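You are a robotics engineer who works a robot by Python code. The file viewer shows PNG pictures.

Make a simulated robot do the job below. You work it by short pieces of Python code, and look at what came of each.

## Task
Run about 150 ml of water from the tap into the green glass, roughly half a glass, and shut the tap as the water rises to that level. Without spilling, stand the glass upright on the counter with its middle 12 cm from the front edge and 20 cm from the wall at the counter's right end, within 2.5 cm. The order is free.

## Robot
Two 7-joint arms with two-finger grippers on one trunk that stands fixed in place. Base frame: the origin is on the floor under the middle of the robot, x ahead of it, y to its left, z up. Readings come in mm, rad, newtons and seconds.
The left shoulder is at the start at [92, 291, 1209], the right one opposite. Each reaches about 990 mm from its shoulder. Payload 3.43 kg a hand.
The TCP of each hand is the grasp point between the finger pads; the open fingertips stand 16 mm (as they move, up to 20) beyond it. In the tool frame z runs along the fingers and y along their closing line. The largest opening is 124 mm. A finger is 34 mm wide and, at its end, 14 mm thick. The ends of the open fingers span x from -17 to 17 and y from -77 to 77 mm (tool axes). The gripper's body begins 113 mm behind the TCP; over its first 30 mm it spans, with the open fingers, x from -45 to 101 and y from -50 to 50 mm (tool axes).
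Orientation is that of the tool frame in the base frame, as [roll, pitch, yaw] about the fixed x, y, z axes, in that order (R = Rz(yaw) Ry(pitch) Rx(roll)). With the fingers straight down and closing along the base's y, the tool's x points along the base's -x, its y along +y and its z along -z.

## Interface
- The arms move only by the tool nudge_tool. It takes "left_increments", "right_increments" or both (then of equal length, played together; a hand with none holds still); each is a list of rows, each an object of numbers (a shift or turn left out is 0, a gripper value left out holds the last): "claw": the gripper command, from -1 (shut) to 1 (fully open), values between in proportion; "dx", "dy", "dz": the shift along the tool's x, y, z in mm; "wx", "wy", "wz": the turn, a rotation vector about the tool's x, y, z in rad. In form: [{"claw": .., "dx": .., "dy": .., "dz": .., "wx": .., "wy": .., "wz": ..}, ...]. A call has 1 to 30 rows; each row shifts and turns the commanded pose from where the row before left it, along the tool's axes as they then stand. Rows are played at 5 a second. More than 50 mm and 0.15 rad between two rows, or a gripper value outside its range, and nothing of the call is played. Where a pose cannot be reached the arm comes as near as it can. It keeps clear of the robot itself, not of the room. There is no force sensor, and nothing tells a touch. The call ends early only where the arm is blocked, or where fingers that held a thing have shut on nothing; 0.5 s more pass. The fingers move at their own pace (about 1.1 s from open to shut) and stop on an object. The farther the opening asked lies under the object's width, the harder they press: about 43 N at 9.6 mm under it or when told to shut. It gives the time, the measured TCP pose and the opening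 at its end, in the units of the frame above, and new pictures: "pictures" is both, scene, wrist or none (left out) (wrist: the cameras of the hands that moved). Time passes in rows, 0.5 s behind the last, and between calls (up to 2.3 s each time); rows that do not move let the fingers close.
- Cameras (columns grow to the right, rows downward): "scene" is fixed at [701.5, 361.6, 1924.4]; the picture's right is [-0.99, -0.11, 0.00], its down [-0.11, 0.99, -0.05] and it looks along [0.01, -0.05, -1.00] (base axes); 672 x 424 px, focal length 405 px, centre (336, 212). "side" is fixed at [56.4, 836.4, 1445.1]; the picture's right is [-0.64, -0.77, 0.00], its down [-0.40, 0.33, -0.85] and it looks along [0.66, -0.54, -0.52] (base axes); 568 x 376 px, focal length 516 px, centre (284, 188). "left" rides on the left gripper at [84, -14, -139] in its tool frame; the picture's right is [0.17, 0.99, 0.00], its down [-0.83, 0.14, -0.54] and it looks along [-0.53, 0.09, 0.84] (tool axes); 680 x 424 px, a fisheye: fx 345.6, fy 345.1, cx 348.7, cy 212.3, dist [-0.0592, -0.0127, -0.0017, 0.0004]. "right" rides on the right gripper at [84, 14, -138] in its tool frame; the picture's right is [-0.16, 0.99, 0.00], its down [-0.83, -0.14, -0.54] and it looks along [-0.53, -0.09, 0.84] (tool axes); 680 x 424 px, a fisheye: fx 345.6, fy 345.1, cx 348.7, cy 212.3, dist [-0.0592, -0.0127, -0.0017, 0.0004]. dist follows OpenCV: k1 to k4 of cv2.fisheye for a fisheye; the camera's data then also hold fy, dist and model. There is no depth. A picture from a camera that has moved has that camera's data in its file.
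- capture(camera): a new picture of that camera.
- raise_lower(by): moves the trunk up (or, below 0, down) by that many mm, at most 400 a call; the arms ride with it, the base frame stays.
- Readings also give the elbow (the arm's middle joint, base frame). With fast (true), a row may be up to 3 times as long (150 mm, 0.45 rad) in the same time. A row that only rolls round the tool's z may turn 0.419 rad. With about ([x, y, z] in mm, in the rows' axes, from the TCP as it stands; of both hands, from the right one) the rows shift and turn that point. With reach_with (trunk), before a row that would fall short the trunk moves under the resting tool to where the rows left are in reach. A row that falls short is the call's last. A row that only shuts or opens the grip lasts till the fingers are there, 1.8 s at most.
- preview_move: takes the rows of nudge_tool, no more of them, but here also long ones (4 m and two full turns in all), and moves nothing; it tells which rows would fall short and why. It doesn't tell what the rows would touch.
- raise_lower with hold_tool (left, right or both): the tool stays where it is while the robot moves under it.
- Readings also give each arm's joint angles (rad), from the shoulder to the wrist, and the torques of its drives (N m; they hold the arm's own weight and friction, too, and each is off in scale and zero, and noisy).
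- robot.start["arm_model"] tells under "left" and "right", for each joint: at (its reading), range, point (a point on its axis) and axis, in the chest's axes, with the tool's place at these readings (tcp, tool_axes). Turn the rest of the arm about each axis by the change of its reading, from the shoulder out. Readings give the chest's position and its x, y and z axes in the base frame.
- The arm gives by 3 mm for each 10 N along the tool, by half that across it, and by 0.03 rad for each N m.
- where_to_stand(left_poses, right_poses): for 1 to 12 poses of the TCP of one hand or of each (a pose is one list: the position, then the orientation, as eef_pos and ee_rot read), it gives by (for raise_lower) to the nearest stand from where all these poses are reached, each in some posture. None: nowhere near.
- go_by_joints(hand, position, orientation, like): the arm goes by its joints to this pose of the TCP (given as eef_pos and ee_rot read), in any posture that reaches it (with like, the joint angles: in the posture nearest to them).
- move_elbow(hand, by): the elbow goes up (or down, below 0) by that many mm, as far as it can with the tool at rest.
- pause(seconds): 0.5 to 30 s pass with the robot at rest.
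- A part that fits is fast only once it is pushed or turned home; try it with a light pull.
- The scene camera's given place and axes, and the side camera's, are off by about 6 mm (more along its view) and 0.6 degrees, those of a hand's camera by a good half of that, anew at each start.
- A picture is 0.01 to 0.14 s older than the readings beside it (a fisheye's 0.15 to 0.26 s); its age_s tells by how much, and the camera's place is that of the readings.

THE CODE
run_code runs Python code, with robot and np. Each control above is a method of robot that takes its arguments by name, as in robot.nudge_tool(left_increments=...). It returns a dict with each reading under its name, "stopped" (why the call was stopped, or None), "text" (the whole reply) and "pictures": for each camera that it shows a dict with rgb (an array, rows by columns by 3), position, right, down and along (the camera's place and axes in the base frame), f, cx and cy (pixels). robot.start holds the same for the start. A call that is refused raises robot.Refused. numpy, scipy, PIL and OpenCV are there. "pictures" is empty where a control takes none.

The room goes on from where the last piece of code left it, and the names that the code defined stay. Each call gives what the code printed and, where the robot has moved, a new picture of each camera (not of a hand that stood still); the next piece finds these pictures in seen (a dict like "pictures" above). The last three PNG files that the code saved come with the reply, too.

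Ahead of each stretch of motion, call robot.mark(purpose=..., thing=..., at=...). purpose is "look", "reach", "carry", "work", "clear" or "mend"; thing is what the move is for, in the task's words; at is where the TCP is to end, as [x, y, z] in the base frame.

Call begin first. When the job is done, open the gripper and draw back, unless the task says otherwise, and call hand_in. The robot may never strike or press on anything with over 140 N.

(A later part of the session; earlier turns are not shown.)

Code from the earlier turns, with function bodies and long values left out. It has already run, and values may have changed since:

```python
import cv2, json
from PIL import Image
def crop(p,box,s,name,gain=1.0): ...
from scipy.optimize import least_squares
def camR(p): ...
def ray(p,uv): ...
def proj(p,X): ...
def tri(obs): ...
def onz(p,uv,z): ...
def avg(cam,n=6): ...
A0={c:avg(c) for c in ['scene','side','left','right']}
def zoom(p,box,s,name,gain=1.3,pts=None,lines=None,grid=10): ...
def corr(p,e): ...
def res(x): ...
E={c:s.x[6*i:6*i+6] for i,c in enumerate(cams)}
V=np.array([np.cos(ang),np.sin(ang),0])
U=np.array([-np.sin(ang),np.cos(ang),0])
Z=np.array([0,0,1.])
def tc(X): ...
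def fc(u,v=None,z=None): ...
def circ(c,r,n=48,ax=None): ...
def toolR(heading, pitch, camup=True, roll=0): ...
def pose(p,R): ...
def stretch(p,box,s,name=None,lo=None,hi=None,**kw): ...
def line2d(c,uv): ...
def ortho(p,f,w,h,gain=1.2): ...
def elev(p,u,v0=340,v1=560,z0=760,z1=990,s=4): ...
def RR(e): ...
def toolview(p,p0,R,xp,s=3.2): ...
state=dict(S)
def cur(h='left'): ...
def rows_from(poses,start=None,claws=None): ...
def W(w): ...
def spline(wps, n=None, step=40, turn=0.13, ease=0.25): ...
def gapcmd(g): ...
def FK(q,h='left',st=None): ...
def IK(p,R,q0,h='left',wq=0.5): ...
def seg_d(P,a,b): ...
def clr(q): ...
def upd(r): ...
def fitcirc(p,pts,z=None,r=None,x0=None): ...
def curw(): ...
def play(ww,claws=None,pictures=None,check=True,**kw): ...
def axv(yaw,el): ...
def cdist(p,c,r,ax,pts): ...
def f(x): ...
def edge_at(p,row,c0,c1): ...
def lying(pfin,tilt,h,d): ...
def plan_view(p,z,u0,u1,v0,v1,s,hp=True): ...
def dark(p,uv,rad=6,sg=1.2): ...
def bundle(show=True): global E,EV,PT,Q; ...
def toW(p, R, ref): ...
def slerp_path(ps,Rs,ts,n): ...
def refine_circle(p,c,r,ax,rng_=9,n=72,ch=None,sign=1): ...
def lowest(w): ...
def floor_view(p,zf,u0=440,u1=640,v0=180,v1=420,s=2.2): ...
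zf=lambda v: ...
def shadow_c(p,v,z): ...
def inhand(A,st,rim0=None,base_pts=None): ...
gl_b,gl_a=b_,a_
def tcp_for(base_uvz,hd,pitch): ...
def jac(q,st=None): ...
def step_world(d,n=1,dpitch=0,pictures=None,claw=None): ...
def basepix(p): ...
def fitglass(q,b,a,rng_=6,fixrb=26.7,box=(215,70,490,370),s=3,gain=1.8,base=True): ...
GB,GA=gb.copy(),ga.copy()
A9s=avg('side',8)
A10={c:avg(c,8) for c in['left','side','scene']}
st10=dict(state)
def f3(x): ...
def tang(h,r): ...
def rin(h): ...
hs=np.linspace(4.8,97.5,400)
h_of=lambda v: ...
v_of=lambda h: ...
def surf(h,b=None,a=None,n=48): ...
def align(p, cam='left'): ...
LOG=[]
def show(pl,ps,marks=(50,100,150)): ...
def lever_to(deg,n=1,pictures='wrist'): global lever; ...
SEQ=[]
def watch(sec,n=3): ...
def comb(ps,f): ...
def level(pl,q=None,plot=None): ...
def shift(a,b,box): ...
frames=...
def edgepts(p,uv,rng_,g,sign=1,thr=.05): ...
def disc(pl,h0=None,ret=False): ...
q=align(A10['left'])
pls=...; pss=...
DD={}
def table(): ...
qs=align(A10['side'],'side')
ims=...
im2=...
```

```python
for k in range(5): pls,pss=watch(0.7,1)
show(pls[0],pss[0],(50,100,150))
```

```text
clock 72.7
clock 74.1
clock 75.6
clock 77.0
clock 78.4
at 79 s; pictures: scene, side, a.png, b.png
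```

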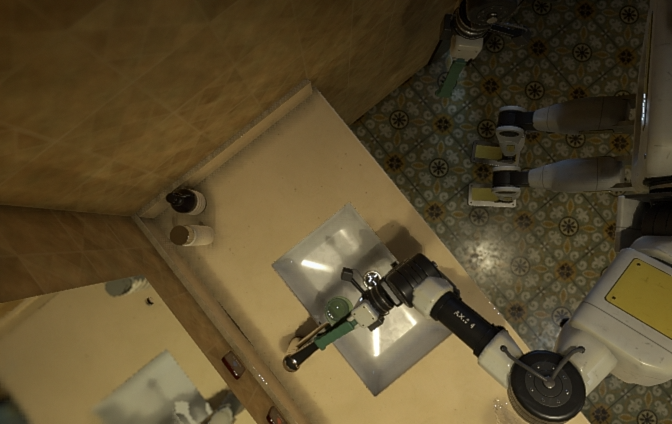

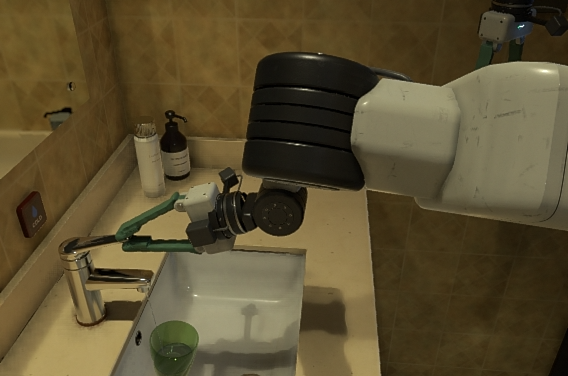

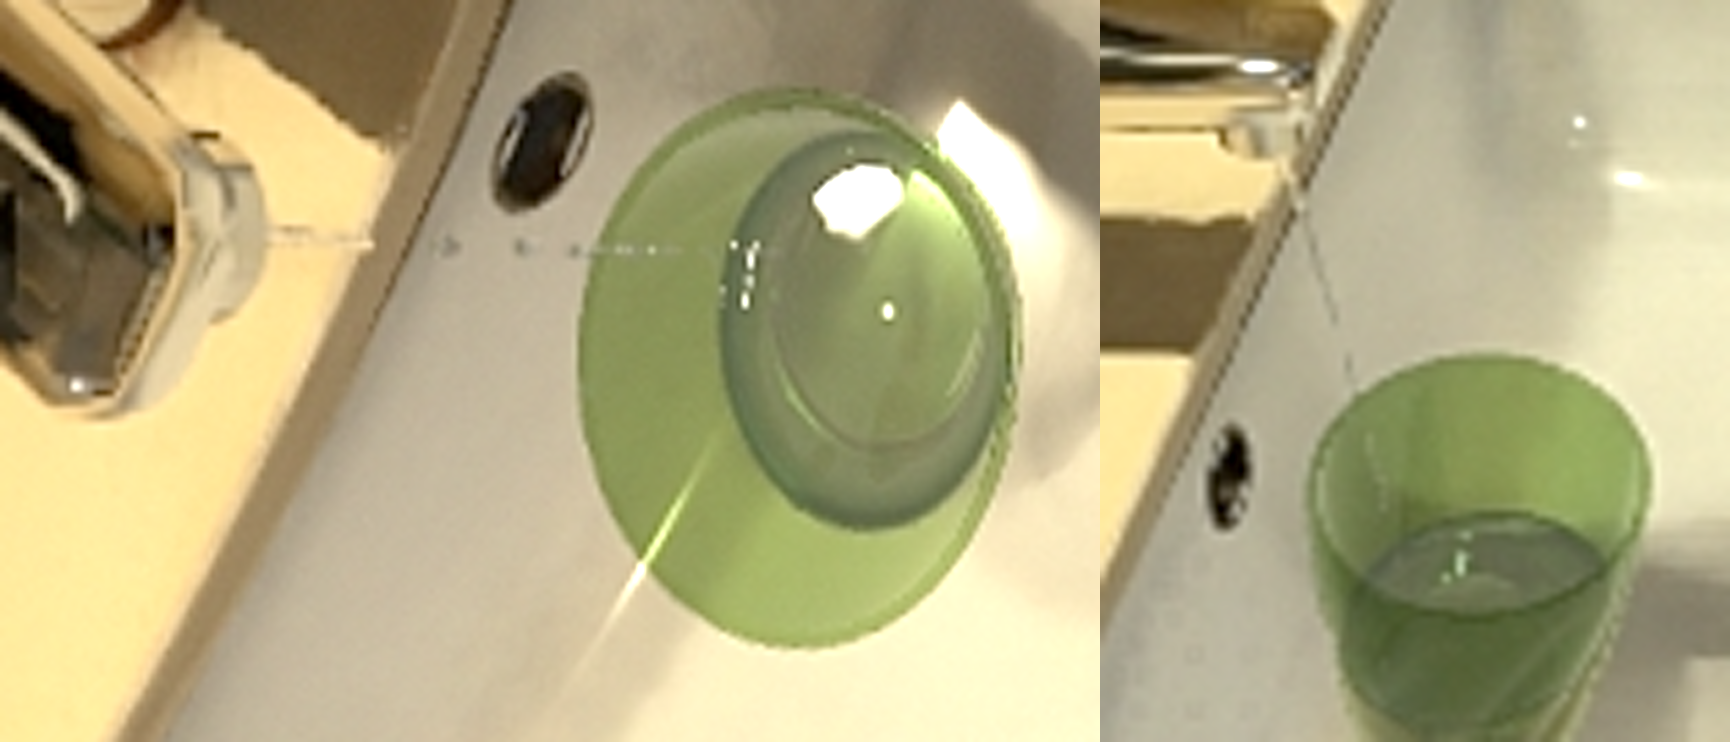

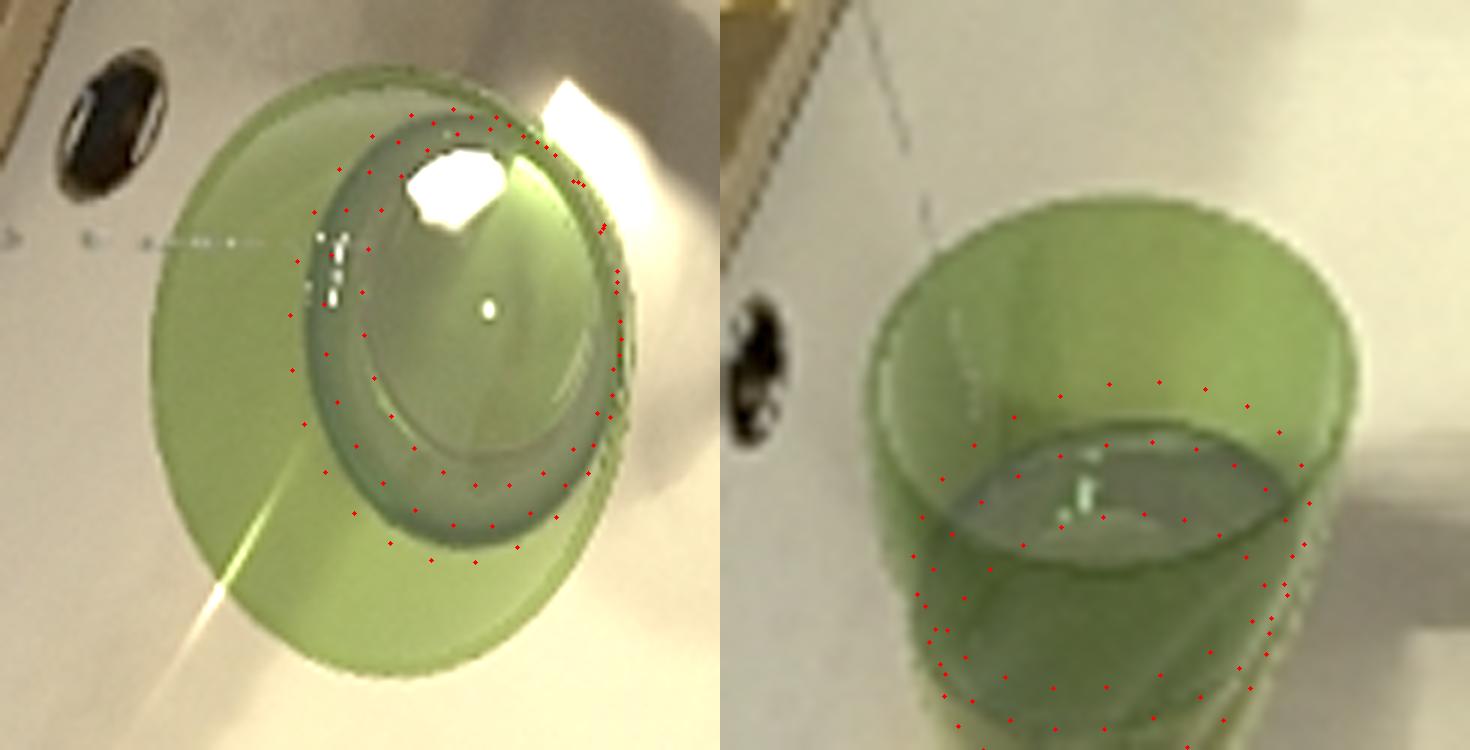

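```python
ref=comb([s_[2][0] for s_ in SEQ[2:]],np.mean); ref.update({k:np.mean([s_[2][0][k] for s_ in SEQ[2:]],0) for k in('position','right','down','along')})
refs=comb([s_[3][0] for s_ in SEQ[2:]],np.mean)
ql=corr(ref,E['left']); qs=corr(refs,E['side'])
lum=lambda p:(p['rgb'].astype(np.float32)@np.array([.3,.6,.1],np.float32))/80
rimL=edgepts(ql,proj(align(ref),circ(GB+97.5*GA,42.4,60,GA))[:-1],2,lum(ref),thr=.1)
rimL=rimL[rimL[:,0]<640]
rimS=edgepts(qs,proj(qs,circ(GB+97.5*GA,42.4,60,GA))[:-1],2,lum(refs),thr=.1); rimS=rimS[rimS[:,1]<341]
gs=lum(refs); lap=cv2.GaussianBlur(gs,(0,0),.6)
near=[]
for u in range(160,188,2):
    uv=proj(qs,circ(GB+97.5*GA,41,200,GA)); uv=uv[uv[:,1]>342]; v0=int(round(uv[np.abs(uv[:,0]-u).argmin(),1]))
    g=lum(A10['side'])[v0-3:v0+4,u]; i=g[1:-1].argmin()+1; near.append((u,v0-3+i+(g[i-1]-g[i+1])/(2*(g[i-1]+g[i+1]-2*g[i])+1e-6)))
near=np.array(near)
FR=[]
for t,l,pls_,pss_ in SEQ:
    h0=h_of(19+3*(t-40.8)); sh=shift(ref,pls_[0],(555,168,600,285))
    qa_=align(ref) if not FR else qa_
    pl_=edgepts(None,proj(qa_,surf(h0,n=60))[:-1]+sh,2,lum(pls_[0]),thr=.08)-sh
    pl_=pl_[pl_[:,0]<648]
    ps_=None
    if t>57:
        im=pss_[0]['rgb'].astype(np.float32); b=A10['side']['rgb'].astype(np.float32)
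        g=(im[...,2]/im[...,1]-b[...,2]/b[...,1]).astype(np.float32)
        uv=proj(qs,surf(h0-2,n=60))[:-1]; ps_=edgepts(None,uv,2.5,g,sign=-1,thr=.035)
        ps_=ps_[(ps_[:,1]<uv[:,1].min()+4.5)&(ps_[:,0]>165)]
    FR.append((t,h0,pl_,ps_))
def cd(q,c,r,ax,pts):
    o=q['position']; D=np.array([ray(q,uv)[1] for uv in pts]); X=o+D*(((c-o)@ax)/(D@ax))[:,None]; return np.linalg.norm(X-c,axis=1)-r
DL={};
def dirs(q,pts): return np.array([ray(q,uv)[1] for uv in pts])
dRL,dRS,dN=dirs(ql,rimL),dirs(qs,rimS),dirs(qs,near); dF=[(dirs(ql,a),None if b is None else dirs(qs,b)) for t,h,a,b in FR]
def cd2(o,D,c,r,ax): X=o+D*(((c-o)@ax)/(D@ax))[:,None]; return np.linalg.norm(X-c,axis=1)-r
RC=GB+97.5*GA
def fj(x):
    ol=ql['position']+x[0:3]; os_=qs['position']+x[3]*U+x[4]*V; a=GA+x[5]*U+x[6]*V; a/=np.linalg.norm(a)
    r=[cd2(ol,dRL,RC,42.4,a),cd2(os_,dRS,RC,42.4,a)*.6,cd2(os_,dN,RC,41.3,a)*.3,x[5:7]/.02*.3,[x[2]/10]]
    for (A_,B_),h in zip(dF,x[8:]):
        rr=rin(h)+x[7]; c=RC+(h-97.5)*a-V*.026*rr
        r.append(cd2(ol,A_,c,rr,Z))
        if B_ is not None and len(B_): r.append(cd2(os_,B_,c,rr,Z)*.5)
    return np.concatenate(r)
s=least_squares(fj,np.r_[np.zeros(8),[f[1] for f in FR]],loss='soft_l1',f_scale=.3,x_scale='jac'); x=s.x
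print(x[:8],np.median(np.abs(s.fun)))
ts=np.array([f[0] for f in FR]); hh=x[8:]
vv=np.r_[0,np.cumsum(np.pi*(rin((hs[1:]+hs[:-1])/2)+x[7])**2*np.diff(hs))]/1000; Vm=np.interp(hh,hs,vv)
print(np.c_[ts,hh,Vm].round(1)); k=np.polyfit(ts,Vm,1); print('Q',k[0],'offset at 40.9',np.polyval(k,40.9),'t150 flow',40.9+150/k[0],'t150 geom',(150-k[1])/k[0])
print(np.polyfit(ts[:6],Vm[:6],1),np.polyfit(ts[6:],Vm[6:],1))
print('tip',[shift(A10['side'],s_[3][0],(108,222,135,250)) for s_ in SEQ[::3]])
```

```text
[-1.153  2.917  1.075 -1.036 -0.294 -0.008 -0.     1.484] 0.25877821739201323
[[ 44.9  13.9  21.8]
 [ 50.6  20.5  39.7]
 [ 56.   26.7  57.6]
 [ 58.1  28.9  64.3]
 [ 60.2  30.9  70.9]
 [ 62.2  32.8  76.8]
 [ 64.3  34.9  83.6]
 [ 66.3  33.6  79.3]
 [ 68.4  38.5  96. ]
 [ 72.7  40.2 102. ]
 [ 74.1  43.2 112.4]
 [ 75.6  44.3 116.4]
 [ 77.   43.8 114.7]
 [ 78.4  46.9 126.2]]
Q 2.975063791392696 offset at 40.9 11.530776607911235 t150 flow 91.31908695671414 t150 geom 87.44327876689599
[   3.205 -122.14 ] [   3.096 -119.378]
tip [array([-1.83, -2.41]), array([-1.86, -2.57]), array([-1.87, -2.57]), array([-1.87, -2.6 ]), array([-1.88, -2.58])]
at 79 s; pictures: none, as the robot has not moved
```

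```python
r=robot.pause(seconds=0.5); print(r['clock'])
w=88.45-r['clock']-0.15
if w>=0.5: r=robot.pause(seconds=float(w)); print(r['clock'])
for k_,v_ in r.items():
    if k_ not in('pictures','text'): state[k_]=v_
robot.mark(purpose='work',thing='tap',at=[float(a) for a in fc(549,395.5,954)])
r=lever_to(-1.2,2)
A11={c:avg(c,6) for c in['left','side']}
show(A11['left'],A11['side'],(100,150,200))
print('tip',shift(A10['side'],A11['side'],(108,222,135,250)),'cap',shift(A0['side'],A11['side'],(56,232,100,256)),shift(A0['side'],A10['side'],(56,232,100,256)),shift(A0['side'],SEQ[-1][3][0],(56,232,100,256)))
print(disc(A11['left'])[:3],level(A11['left']))
```

```text
82.5
88.5
t 89.5 stopped None TCP [706.7 609.8 956.8] uvz [549.2 396.2 956.8] hd 45.3 pitch 17.4 ytilt -72.6 gap 6.2
  q [2.386, 0.899, -2.29, 1.737, -1.073, -1.199, -1.532] tau [16.35, -5.29, 6.21, -0.44, 0.3, -0.04, 0.09] elbow [347.8, 576.0, 1250.6] chest [75.5, 0.6, 1218.9]
tip [ 0.13 -0.08] cap [ 0.17 -0.25] [ 0.11 -0.21] [ 0.76 -1.11]
(array([56.1, 35. ]), np.float64(34.5), np.float64(0.37)) (55.2, 144, 53.2, array([54.8, 56. , 57. ]))
at 93 s; pictures: scene, left, side, a.png, b.png
```

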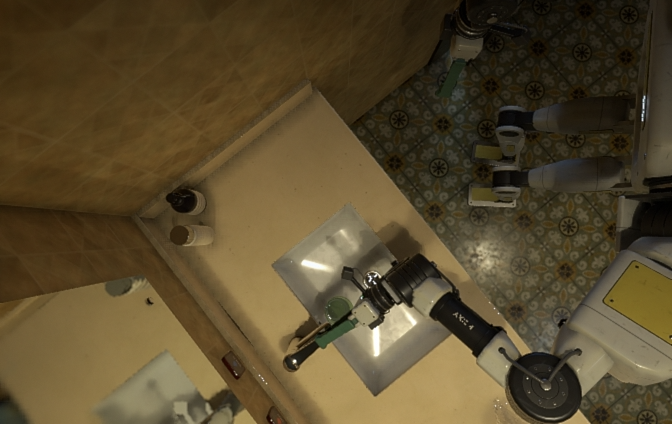

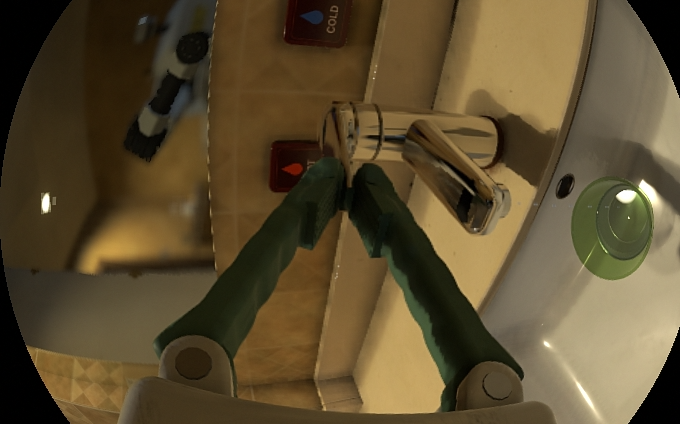

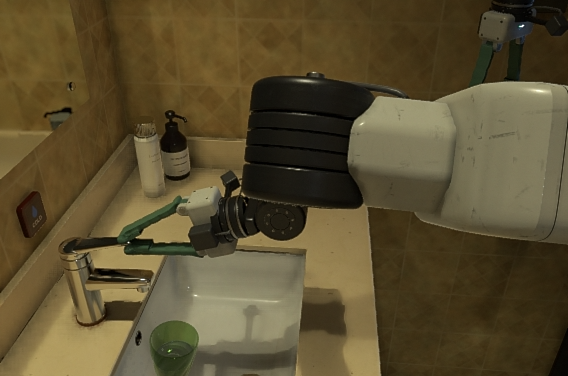

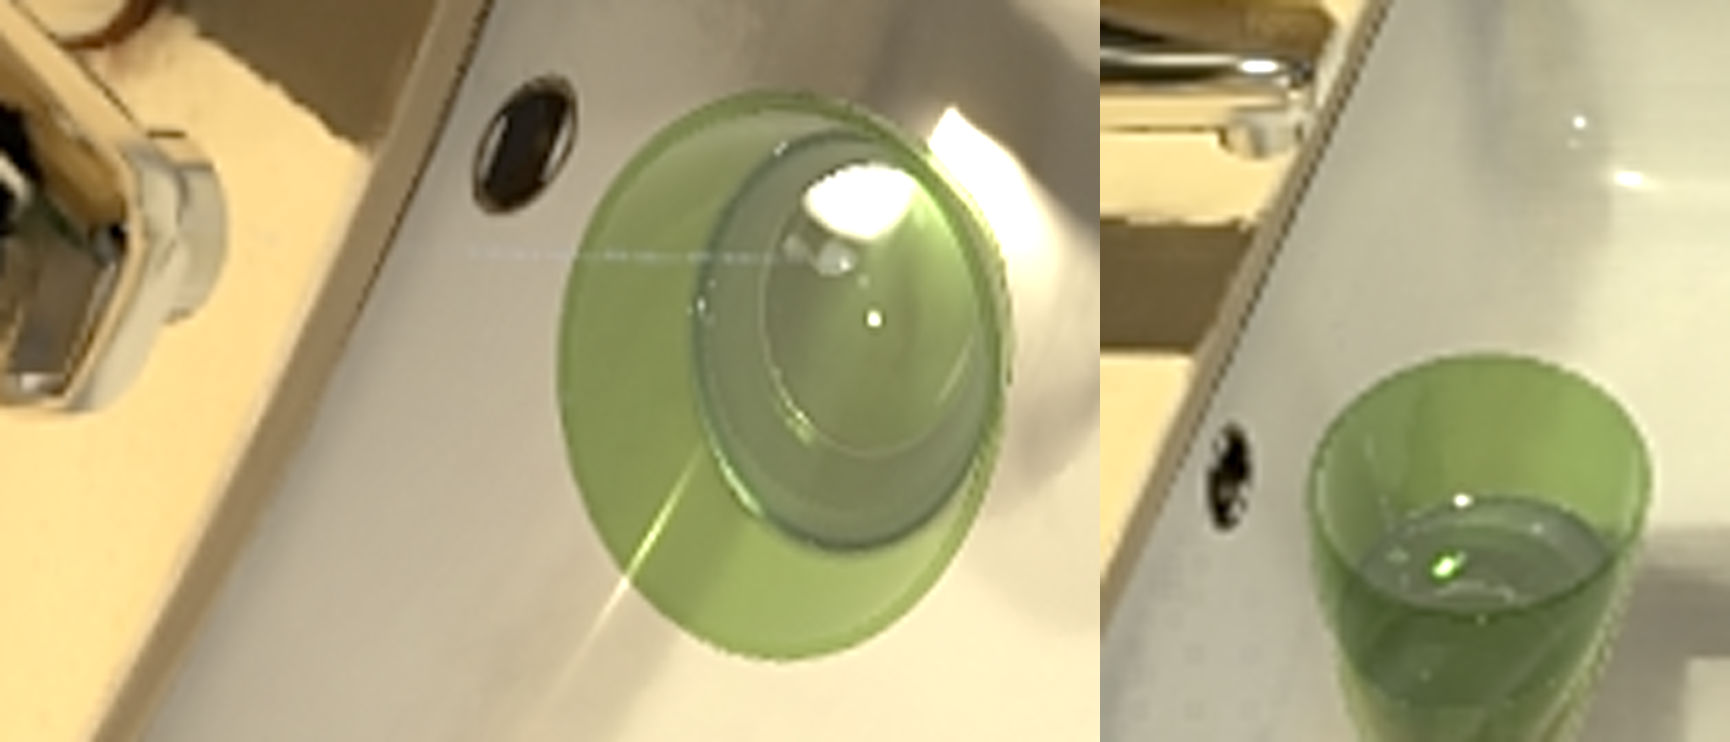

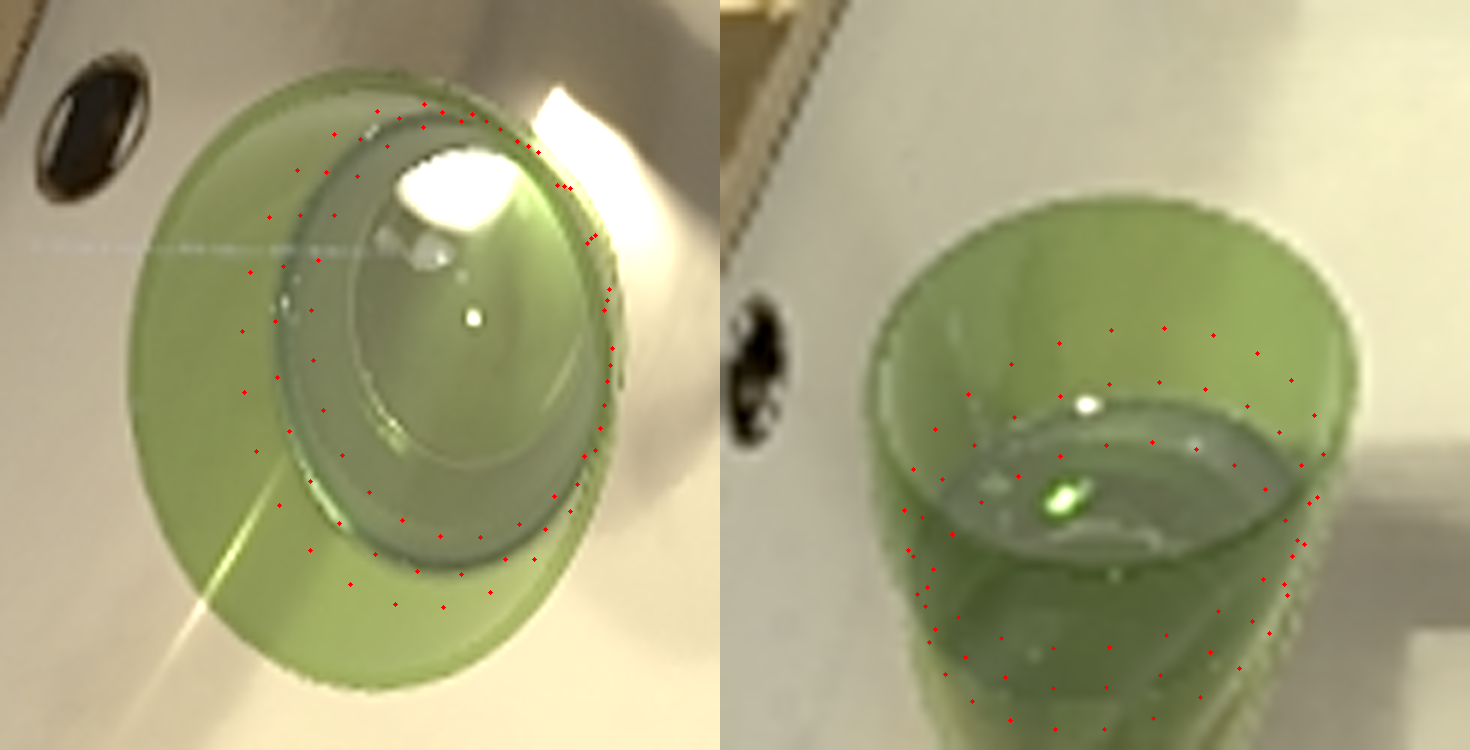

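```python
robot.mark(purpose='work',thing='tap',at=[float(a) for a in fc(549,395,953)])
r=lever_to(-2.8,2,pictures=None)
A12={c:avg(c,6) for c in['left','side']}
show(A12['left'],A12['side'],(100,150,200))
print('tip',shift(A10['side'],A12['side'],(108,222,135,250)),'cap',shift(A0['side'],A12['side'],(56,232,100,256)),shift(A0['side'],A9s,(56,232,100,256)))
print(disc(A12['left'])[:3],level(A12['left']))
Image.fromarray(np.vstack([zoom(p,(50,225,140,275),8,None,1.3) for p in (A9s,A11['side'],A12['side'])])).save('c.png')
```

```text
t 94.7 stopped None TCP [705.8 608.5 955. ] uvz [549.  394.6 955. ] hd 45.1 pitch 17.5 ytilt -72.5 gap 6.2
  q [2.356, 0.929, -2.238, 1.742, -1.058, -1.22, -1.585] tau [15.77, -4.71, 6.14, 0.65, 0.34, -0.08, 0.16] elbow [338.6, 583.3, 1238.3] chest [75.7, -0.6, 1217.9]
tip [0.56 0.85] cap [-0.05  0.01] [-0.05 -0.01]
(array([55.6, 34.8]), np.float64(34.4), np.float64(0.26)) (55.2, 144, 53.0, array([54.5, 55.5, 56.6]))
at 95 s; pictures: scene, side, a.png, b.png, c.png
```

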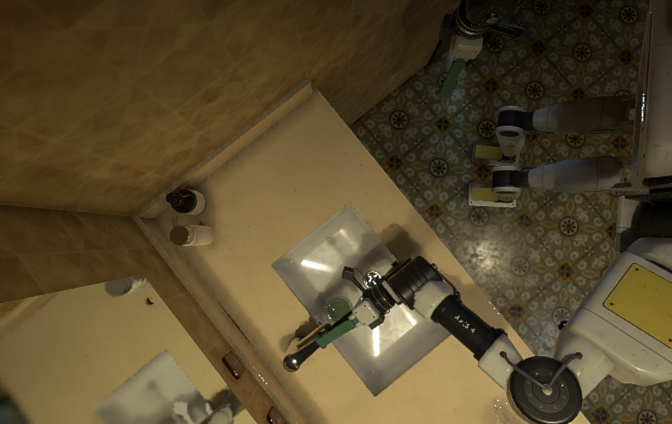

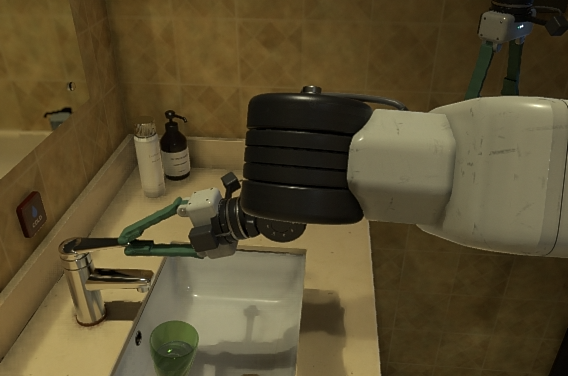

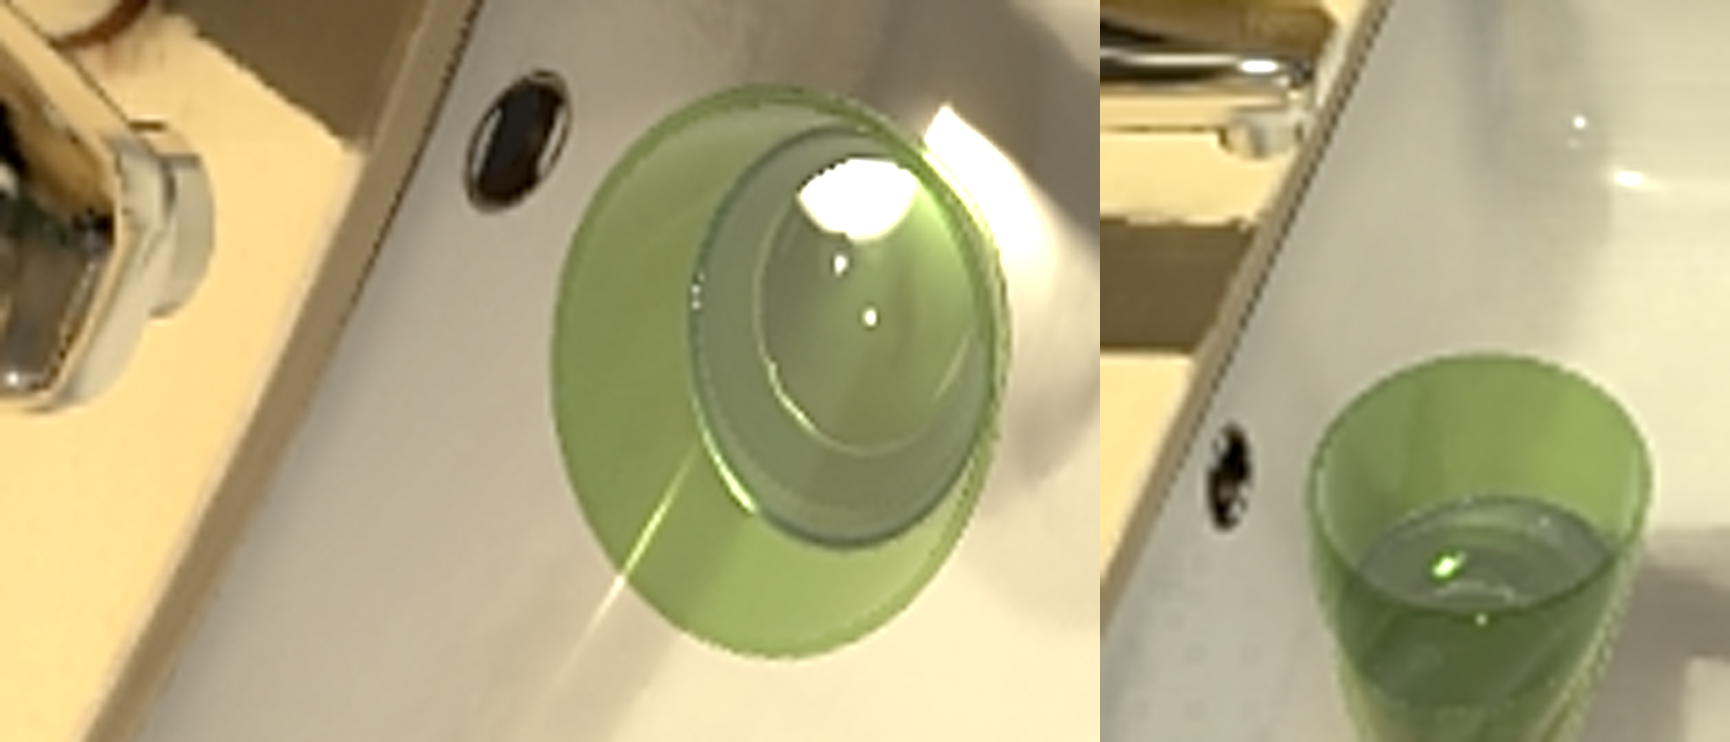

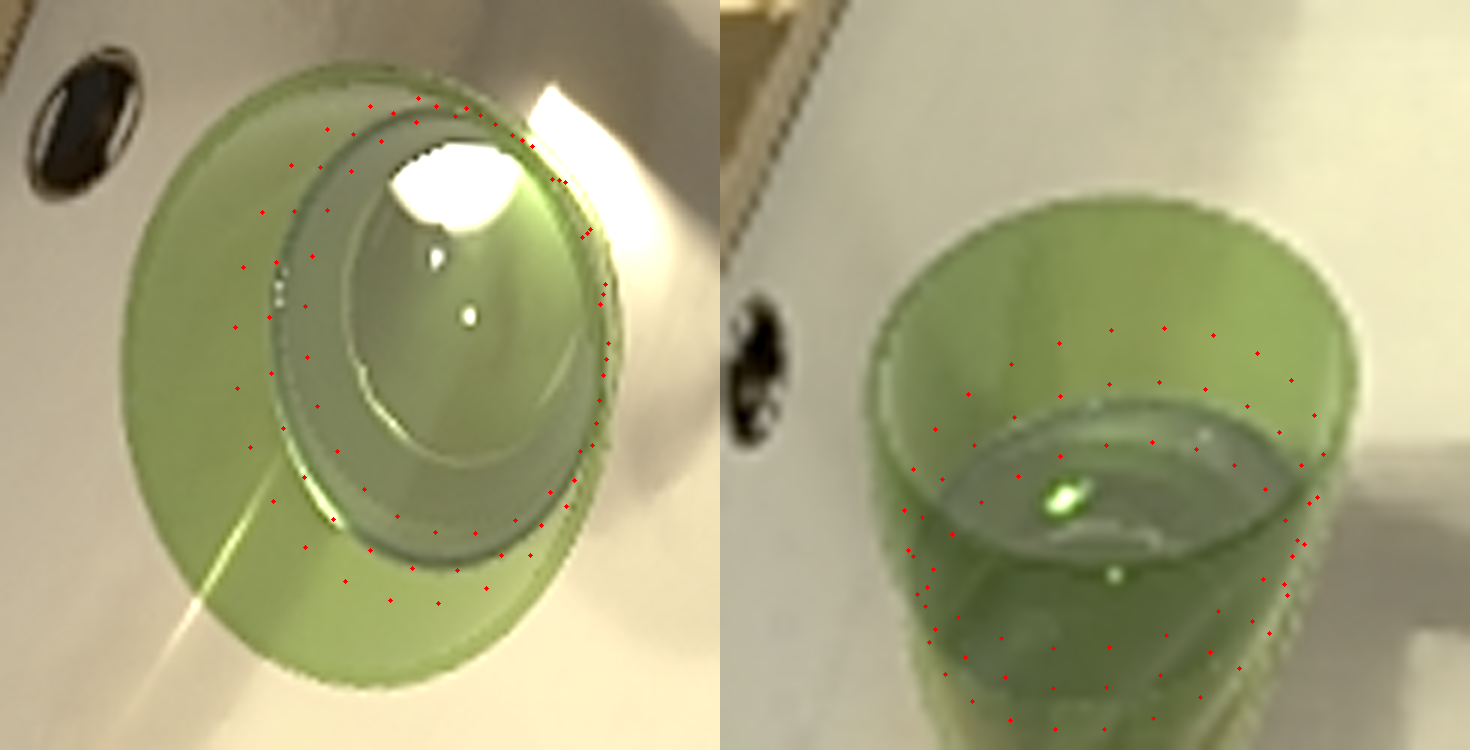

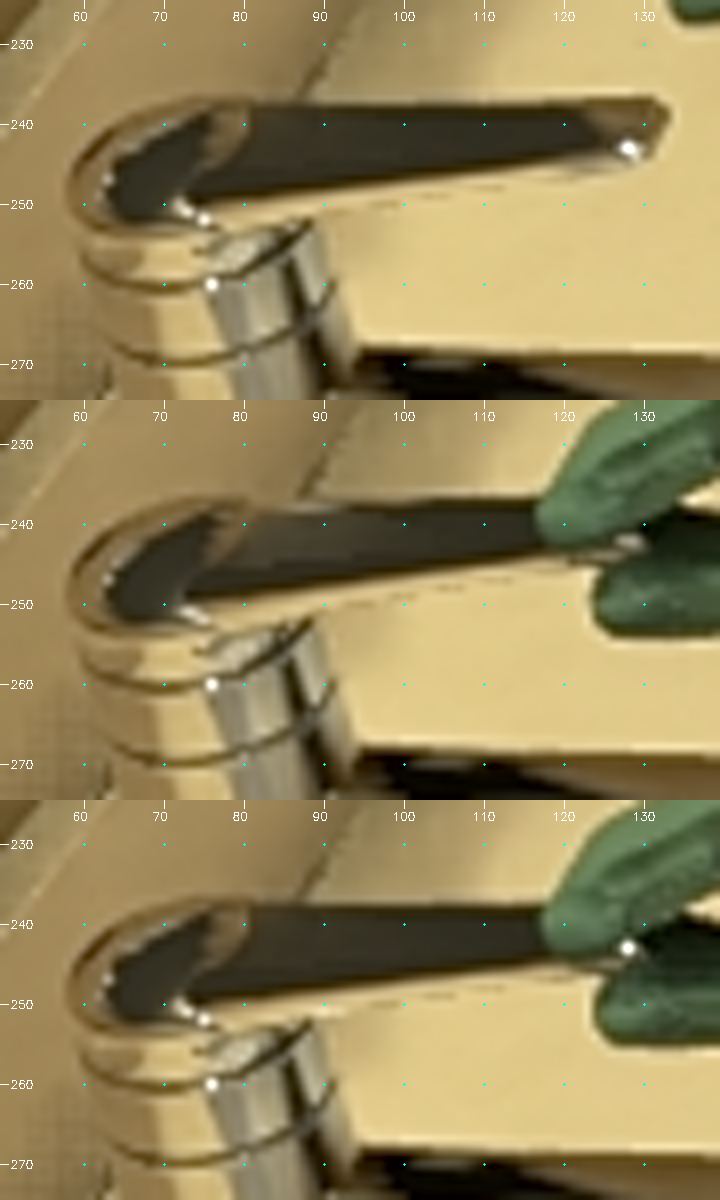

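```python
pl=A12['left'];ps=A12['side']; ql=corr(pl,E['left']); qs=corr(ps,E['side']); qa_=align(pl)
rimL=edgepts(ql,proj(qa_,circ(RC,42.4,72,GA))[:-1],2,lum(pl),thr=.1); rimL=rimL[rimL[:,0]<636]
wl_=edgepts(None,proj(qa_,surf(55.5,n=72))[:-1],1.5,lum(pl),thr=.1); wl_=wl_[wl_[:,0]<646]
im=ps['rgb'].astype(np.float32); b=A10['side']['rgb'].astype(np.float32); g=(im[...,2]/im[...,1]-b[...,2]/b[...,1]).astype(np.float32)
uv=proj(qs,surf(53.5,n=72))[:-1]; ws_=edgepts(None,uv,2,lum(ps),thr=.08); ws_=ws_[(ws_[:,1]<347)&(ws_[:,0]>170)]
dRL=dirs(ql,rimL); dF=[(dirs(ql,wl_),dirs(qs,ws_))]
s=least_squares(fj,np.r_[np.zeros(8),55],loss='soft_l1',f_scale=.3,x_scale='jac'); x=s.x; print(x,np.median(np.abs(s.fun)))
vv=np.r_[0,np.cumsum(np.pi*(rin((hs[1:]+hs[:-1])/2)+x[7])**2*np.diff(hs))]/1000; print('ml',np.interp(x[8],hs,vv),'of',vv[-1])
print(tc(GB),GA@U,GA@V,gl_b,gl_a)
```

```text
[-1.638  0.777  1.484 -1.07  -0.165  0.001  0.004  1.136 52.914] 0.11867288954098854
ml 146.1267117204544 of 350.4201652720144
[552.288 367.531 649.549] 0.00226630622693876 -0.15515159861918326 [-47.553  -2.416  26.438] [ 0.74   0.009 -0.673]
at 95 s; pictures: none, as the robot has not moved
```

```python
fw=V-(V@GA)*GA; fw/=np.linalg.norm(fw)
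pg=GB+54*GA+13*fw-1.5*U; wg=np.r_[tc(pg),45.2,37.3,0]; print(wg)
p,R=cur(); w0=toW(p,R,None); print(w0)
ww=spline([w0,(549,362,963,45,18,90),(549,328,948,45,19,83),(550,303,880,45,26,48),(551,310,792,45,36,3),(551,348,730,45.2,37.3,0),wg],step=28,turn=.14); print(ww.round())
n=len(ww); cl=[gapcmd(g) for g in np.interp(np.arange(n),[0,3,6,15],[42,48,55,118])]
full=np.vstack([w0,w0,ww]); clf=[gapcmd(20),gapcmd(36)]+cl
rows=rows_from([W(w) for w in full],claws=clf); print(robot.preview_move(left_increments=rows)['text'],len(rows))
```

```text
[550.915 371.995 704.912  45.2    37.3     0.   ]
[548.955 394.605 955.     45.11   17.544  90.481]
[[549. 386. 959.  45.  18.  90.]
 [549. 367. 963.  45.  18.  90.]
 [549. 341. 957.  45.  18.  87.]
 [549. 323. 941.  45.  20.  80.]
 [549. 314. 926.  45.  21.  72.]
 [549. 308. 911.  45.  23.  64.]
 [550. 305. 896.  45.  24.  57.]
 [550. 303. 882.  45.  26.  49.]
 [550. 303. 868.  45.  27.  41.]
 [550. 304. 857.  45.  29.  33.]
 [551. 304. 845.  45.  31.  26.]
 [551. 305. 834.  45.  32.  18.]
 [551. 307. 819.  45.  34.  10.]
 [551. 310. 795.  45.  36.   3.]
 [551. 319. 770.  45.  37.   1.]
 [551. 335. 747.  45.  37.   0.]
 [551. 352. 725.  45.  37.   0.]
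 [551. 365. 711.  45.  37.   0.]
 [551. 372. 705.  45.  37.   0.]]
left hand would fall short: row 7 (row 7: joint 3, 5 at its end (1 is at the shoulder); short by 10.0 mm and 0.07 rad; another posture of the arm reaches the last pose; with reach_with the robot looks for a place from which the rows are in reach) 21
at 95 s; pictures: scene, side
```

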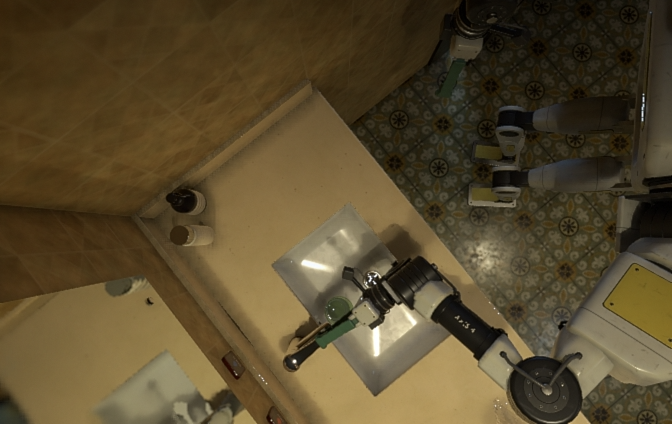

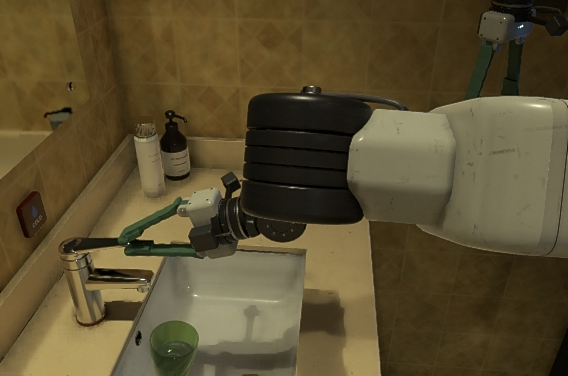

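```python
wc=toW(fc(549,394.6,951.6),RR(st10['left_ee_rot']),None); print(wc)
ww=spline([wc,(549,362,960,45,18,90),(549,336,945,45,18.5,83),(550,320,875,45,23,48),(551,322,785,45,35,3),(551,350,728,45.2,37.3,0),wg],step=28,turn=.14)
n=len(ww); cl=[gapcmd(g) for g in np.interp(np.arange(n),[0,3,6,15],[42,48,55,118])]
full=np.vstack([wc,wc,ww]); clf=[gapcmd(20),gapcmd(36)]+cl
rows=rows_from([W(w) for w in full],start=W(wc),claws=clf); t=robot.preview_move(left_increments=rows)['text']; print(t,len(rows))
if t.startswith('every'):
    robot.mark(purpose='reach',thing='green glass',at=[float(a) for a in pg])
    r=upd(robot.nudge_tool(left_increments=rows))
    A13=avg('left',8); Q13=corr(A13,E['left']); st13=dict(state); A13s=avg('side',5)
    print('cap',shift(A0['side'],A13s,(56,232,100,256)),'lever tip',shift(A9s,A13s,(110,233,138,250)))
    pts=refine_circle(Q13,RC,42.4,GA,10,ch=lambda im:np.log(im[...,2]+4)-0.5*np.log(im[...,1]+4))
    s=least_squares(lambda x:cdist(Q13,x,42.4,GA,pts),RC,loss='cauchy',f_scale=.7); print('rim',tc(s.x),tc(RC))
    d=cur()[0]-(s.x-97.5*GA); print('h',d@GA,'d',d@fw,'u',d@U)
    zoom(Q13,(170,50,530,370),3,'a.png',1.8,lines=[proj(Q13,circ(s.x,42.4,ax=GA))],pts=np.vstack([proj(Q13,surf(h,s.x-97.5*GA,n=24)) for h in (50,55,60)]),grid=20)
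```

```text
[549.    394.6   951.6    45.001  18.174  90.482]
every row is in reach 21
t 100.3 stopped None TCP [689.4 592.9 705. ] uvz [549.6 372.  705. ] hd 45.1 pitch 37.1 ytilt 0.5 gap 117.6
  q [1.906, 0.822, -2.168, 1.381, -0.539, -0.929, -0.302] tau [19.06, 4.16, 5.76, -0.68, 0.8, -1.3, -0.04] elbow [361.3, 552.4, 1127.5] chest [73.7, -0.1, 1219.3]
cap [-0.07  0.02] lever tip [-0.1   0.02]
rim [552.538 352.701 745.397] [552.509 352.404 745.868]
h 54.59481700187128 d 12.775966535860128 u -2.7170565987950237
at 100 s; pictures: scene, left, side, a.png
```

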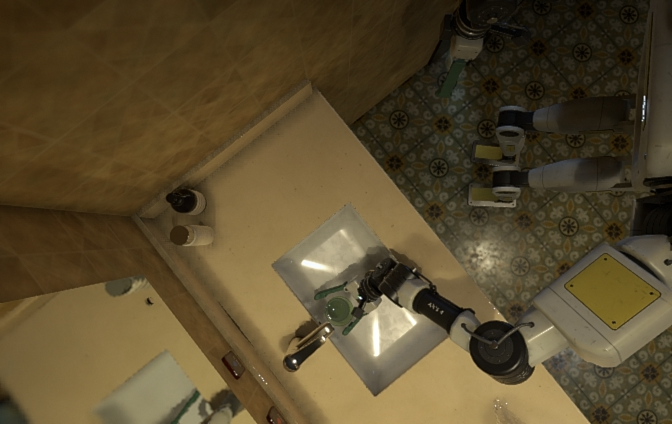

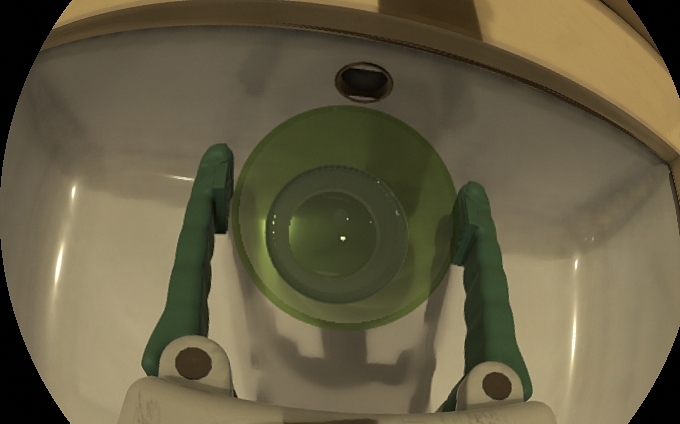

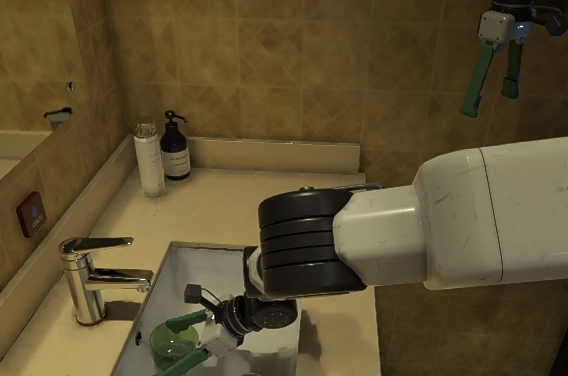

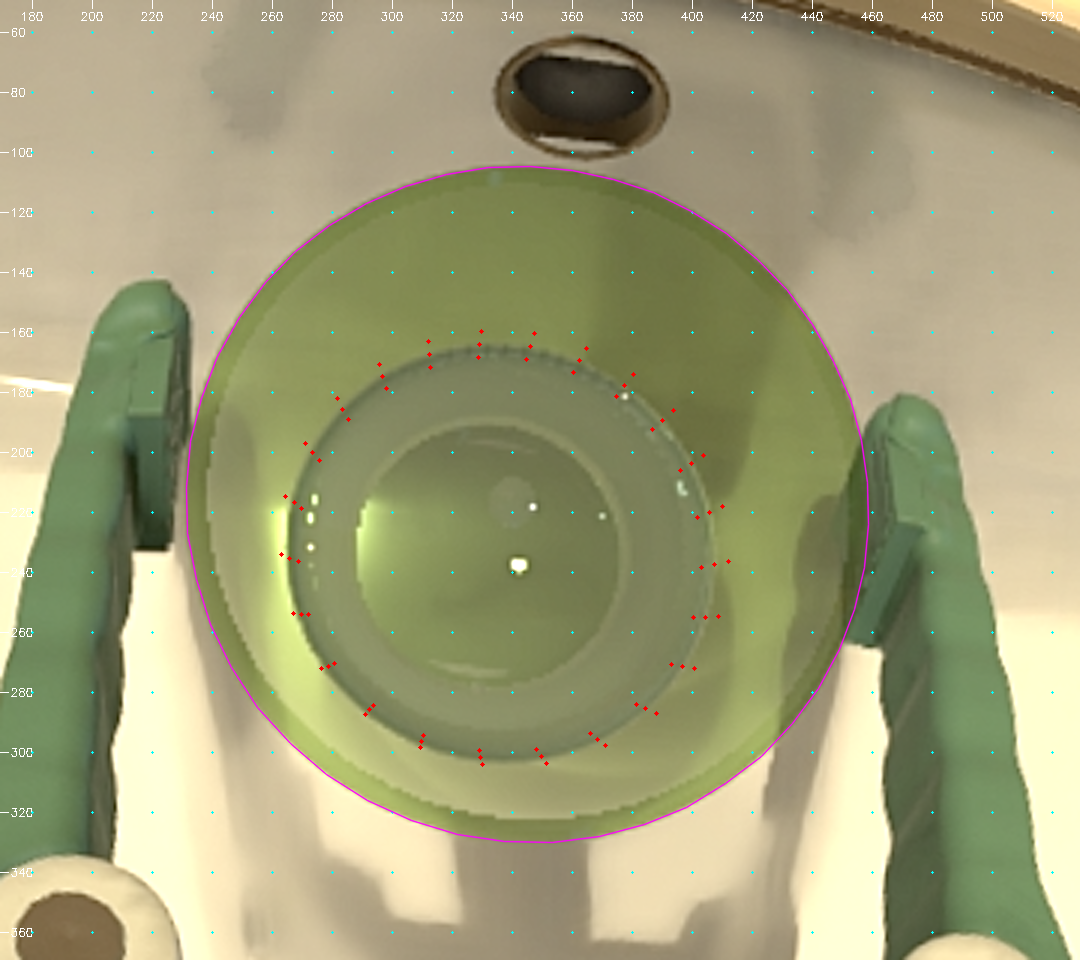

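```python
w0=toW(*cur(),None); w1=w0+[1.7,0,0,0,0,0]
robot.mark(purpose='reach',thing='green glass',at=[float(a) for a in fc(*w1[:3])])
r=play(np.array([(w0+w1)/2,w1,w1,w1]),[gapcmd(g) for g in(106,96,86,76)],check=False)
A14=avg('left',4); st14=dict(state)
if 80<state['left_finger_gap']<85:
    robot.mark(purpose='carry',thing='green glass',at=[float(a) for a in fc(200,120,838)])
    w0=toW(*cur(),None)
    r=play(spline([w0,w0+[-2,-4,12,0,3,0]],n=5),check=False)
    A15=avg('left',4); st15=dict(state)
    Image.fromarray(np.hstack([zoom(p,(215,75,485,345),2.3,None,1.8,grid=20) for p in (A13,A14,A15)])).save('a.png')
```

```text
t 102.3 stopped None TCP [687.5 593.2 704.7] uvz [551.2 370.9 704.7] hd 45.1 pitch 37.1 ytilt 0.5 gap 82.9
  q [1.908, 0.827, -2.171, 1.389, -0.536, -0.932, -0.302] tau [18.69, 4.1, 5.51, -1.09, 0.79, -1.42, -0.02] elbow [359.9, 555.9, 1127.3] chest [73.8, -0.4, 1219.3]
t 103.6 stopped None TCP [687.  589.4 717.9] uvz [548.8 367.8 717.9] hd 45.2 pitch 40.1 ytilt 0.1 gap 82.9
  q [1.937, 0.853, -2.128, 1.419, -0.618, -0.885, -0.298] tau [19.69, 3.8, 6.97, -1.82, 0.9, -1.99, 0.01] elbow [353.8, 563.1, 1134.0] chest [74.1, -0.2, 1219.3]
at 104 s; pictures: scene, left, side, a.png
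```

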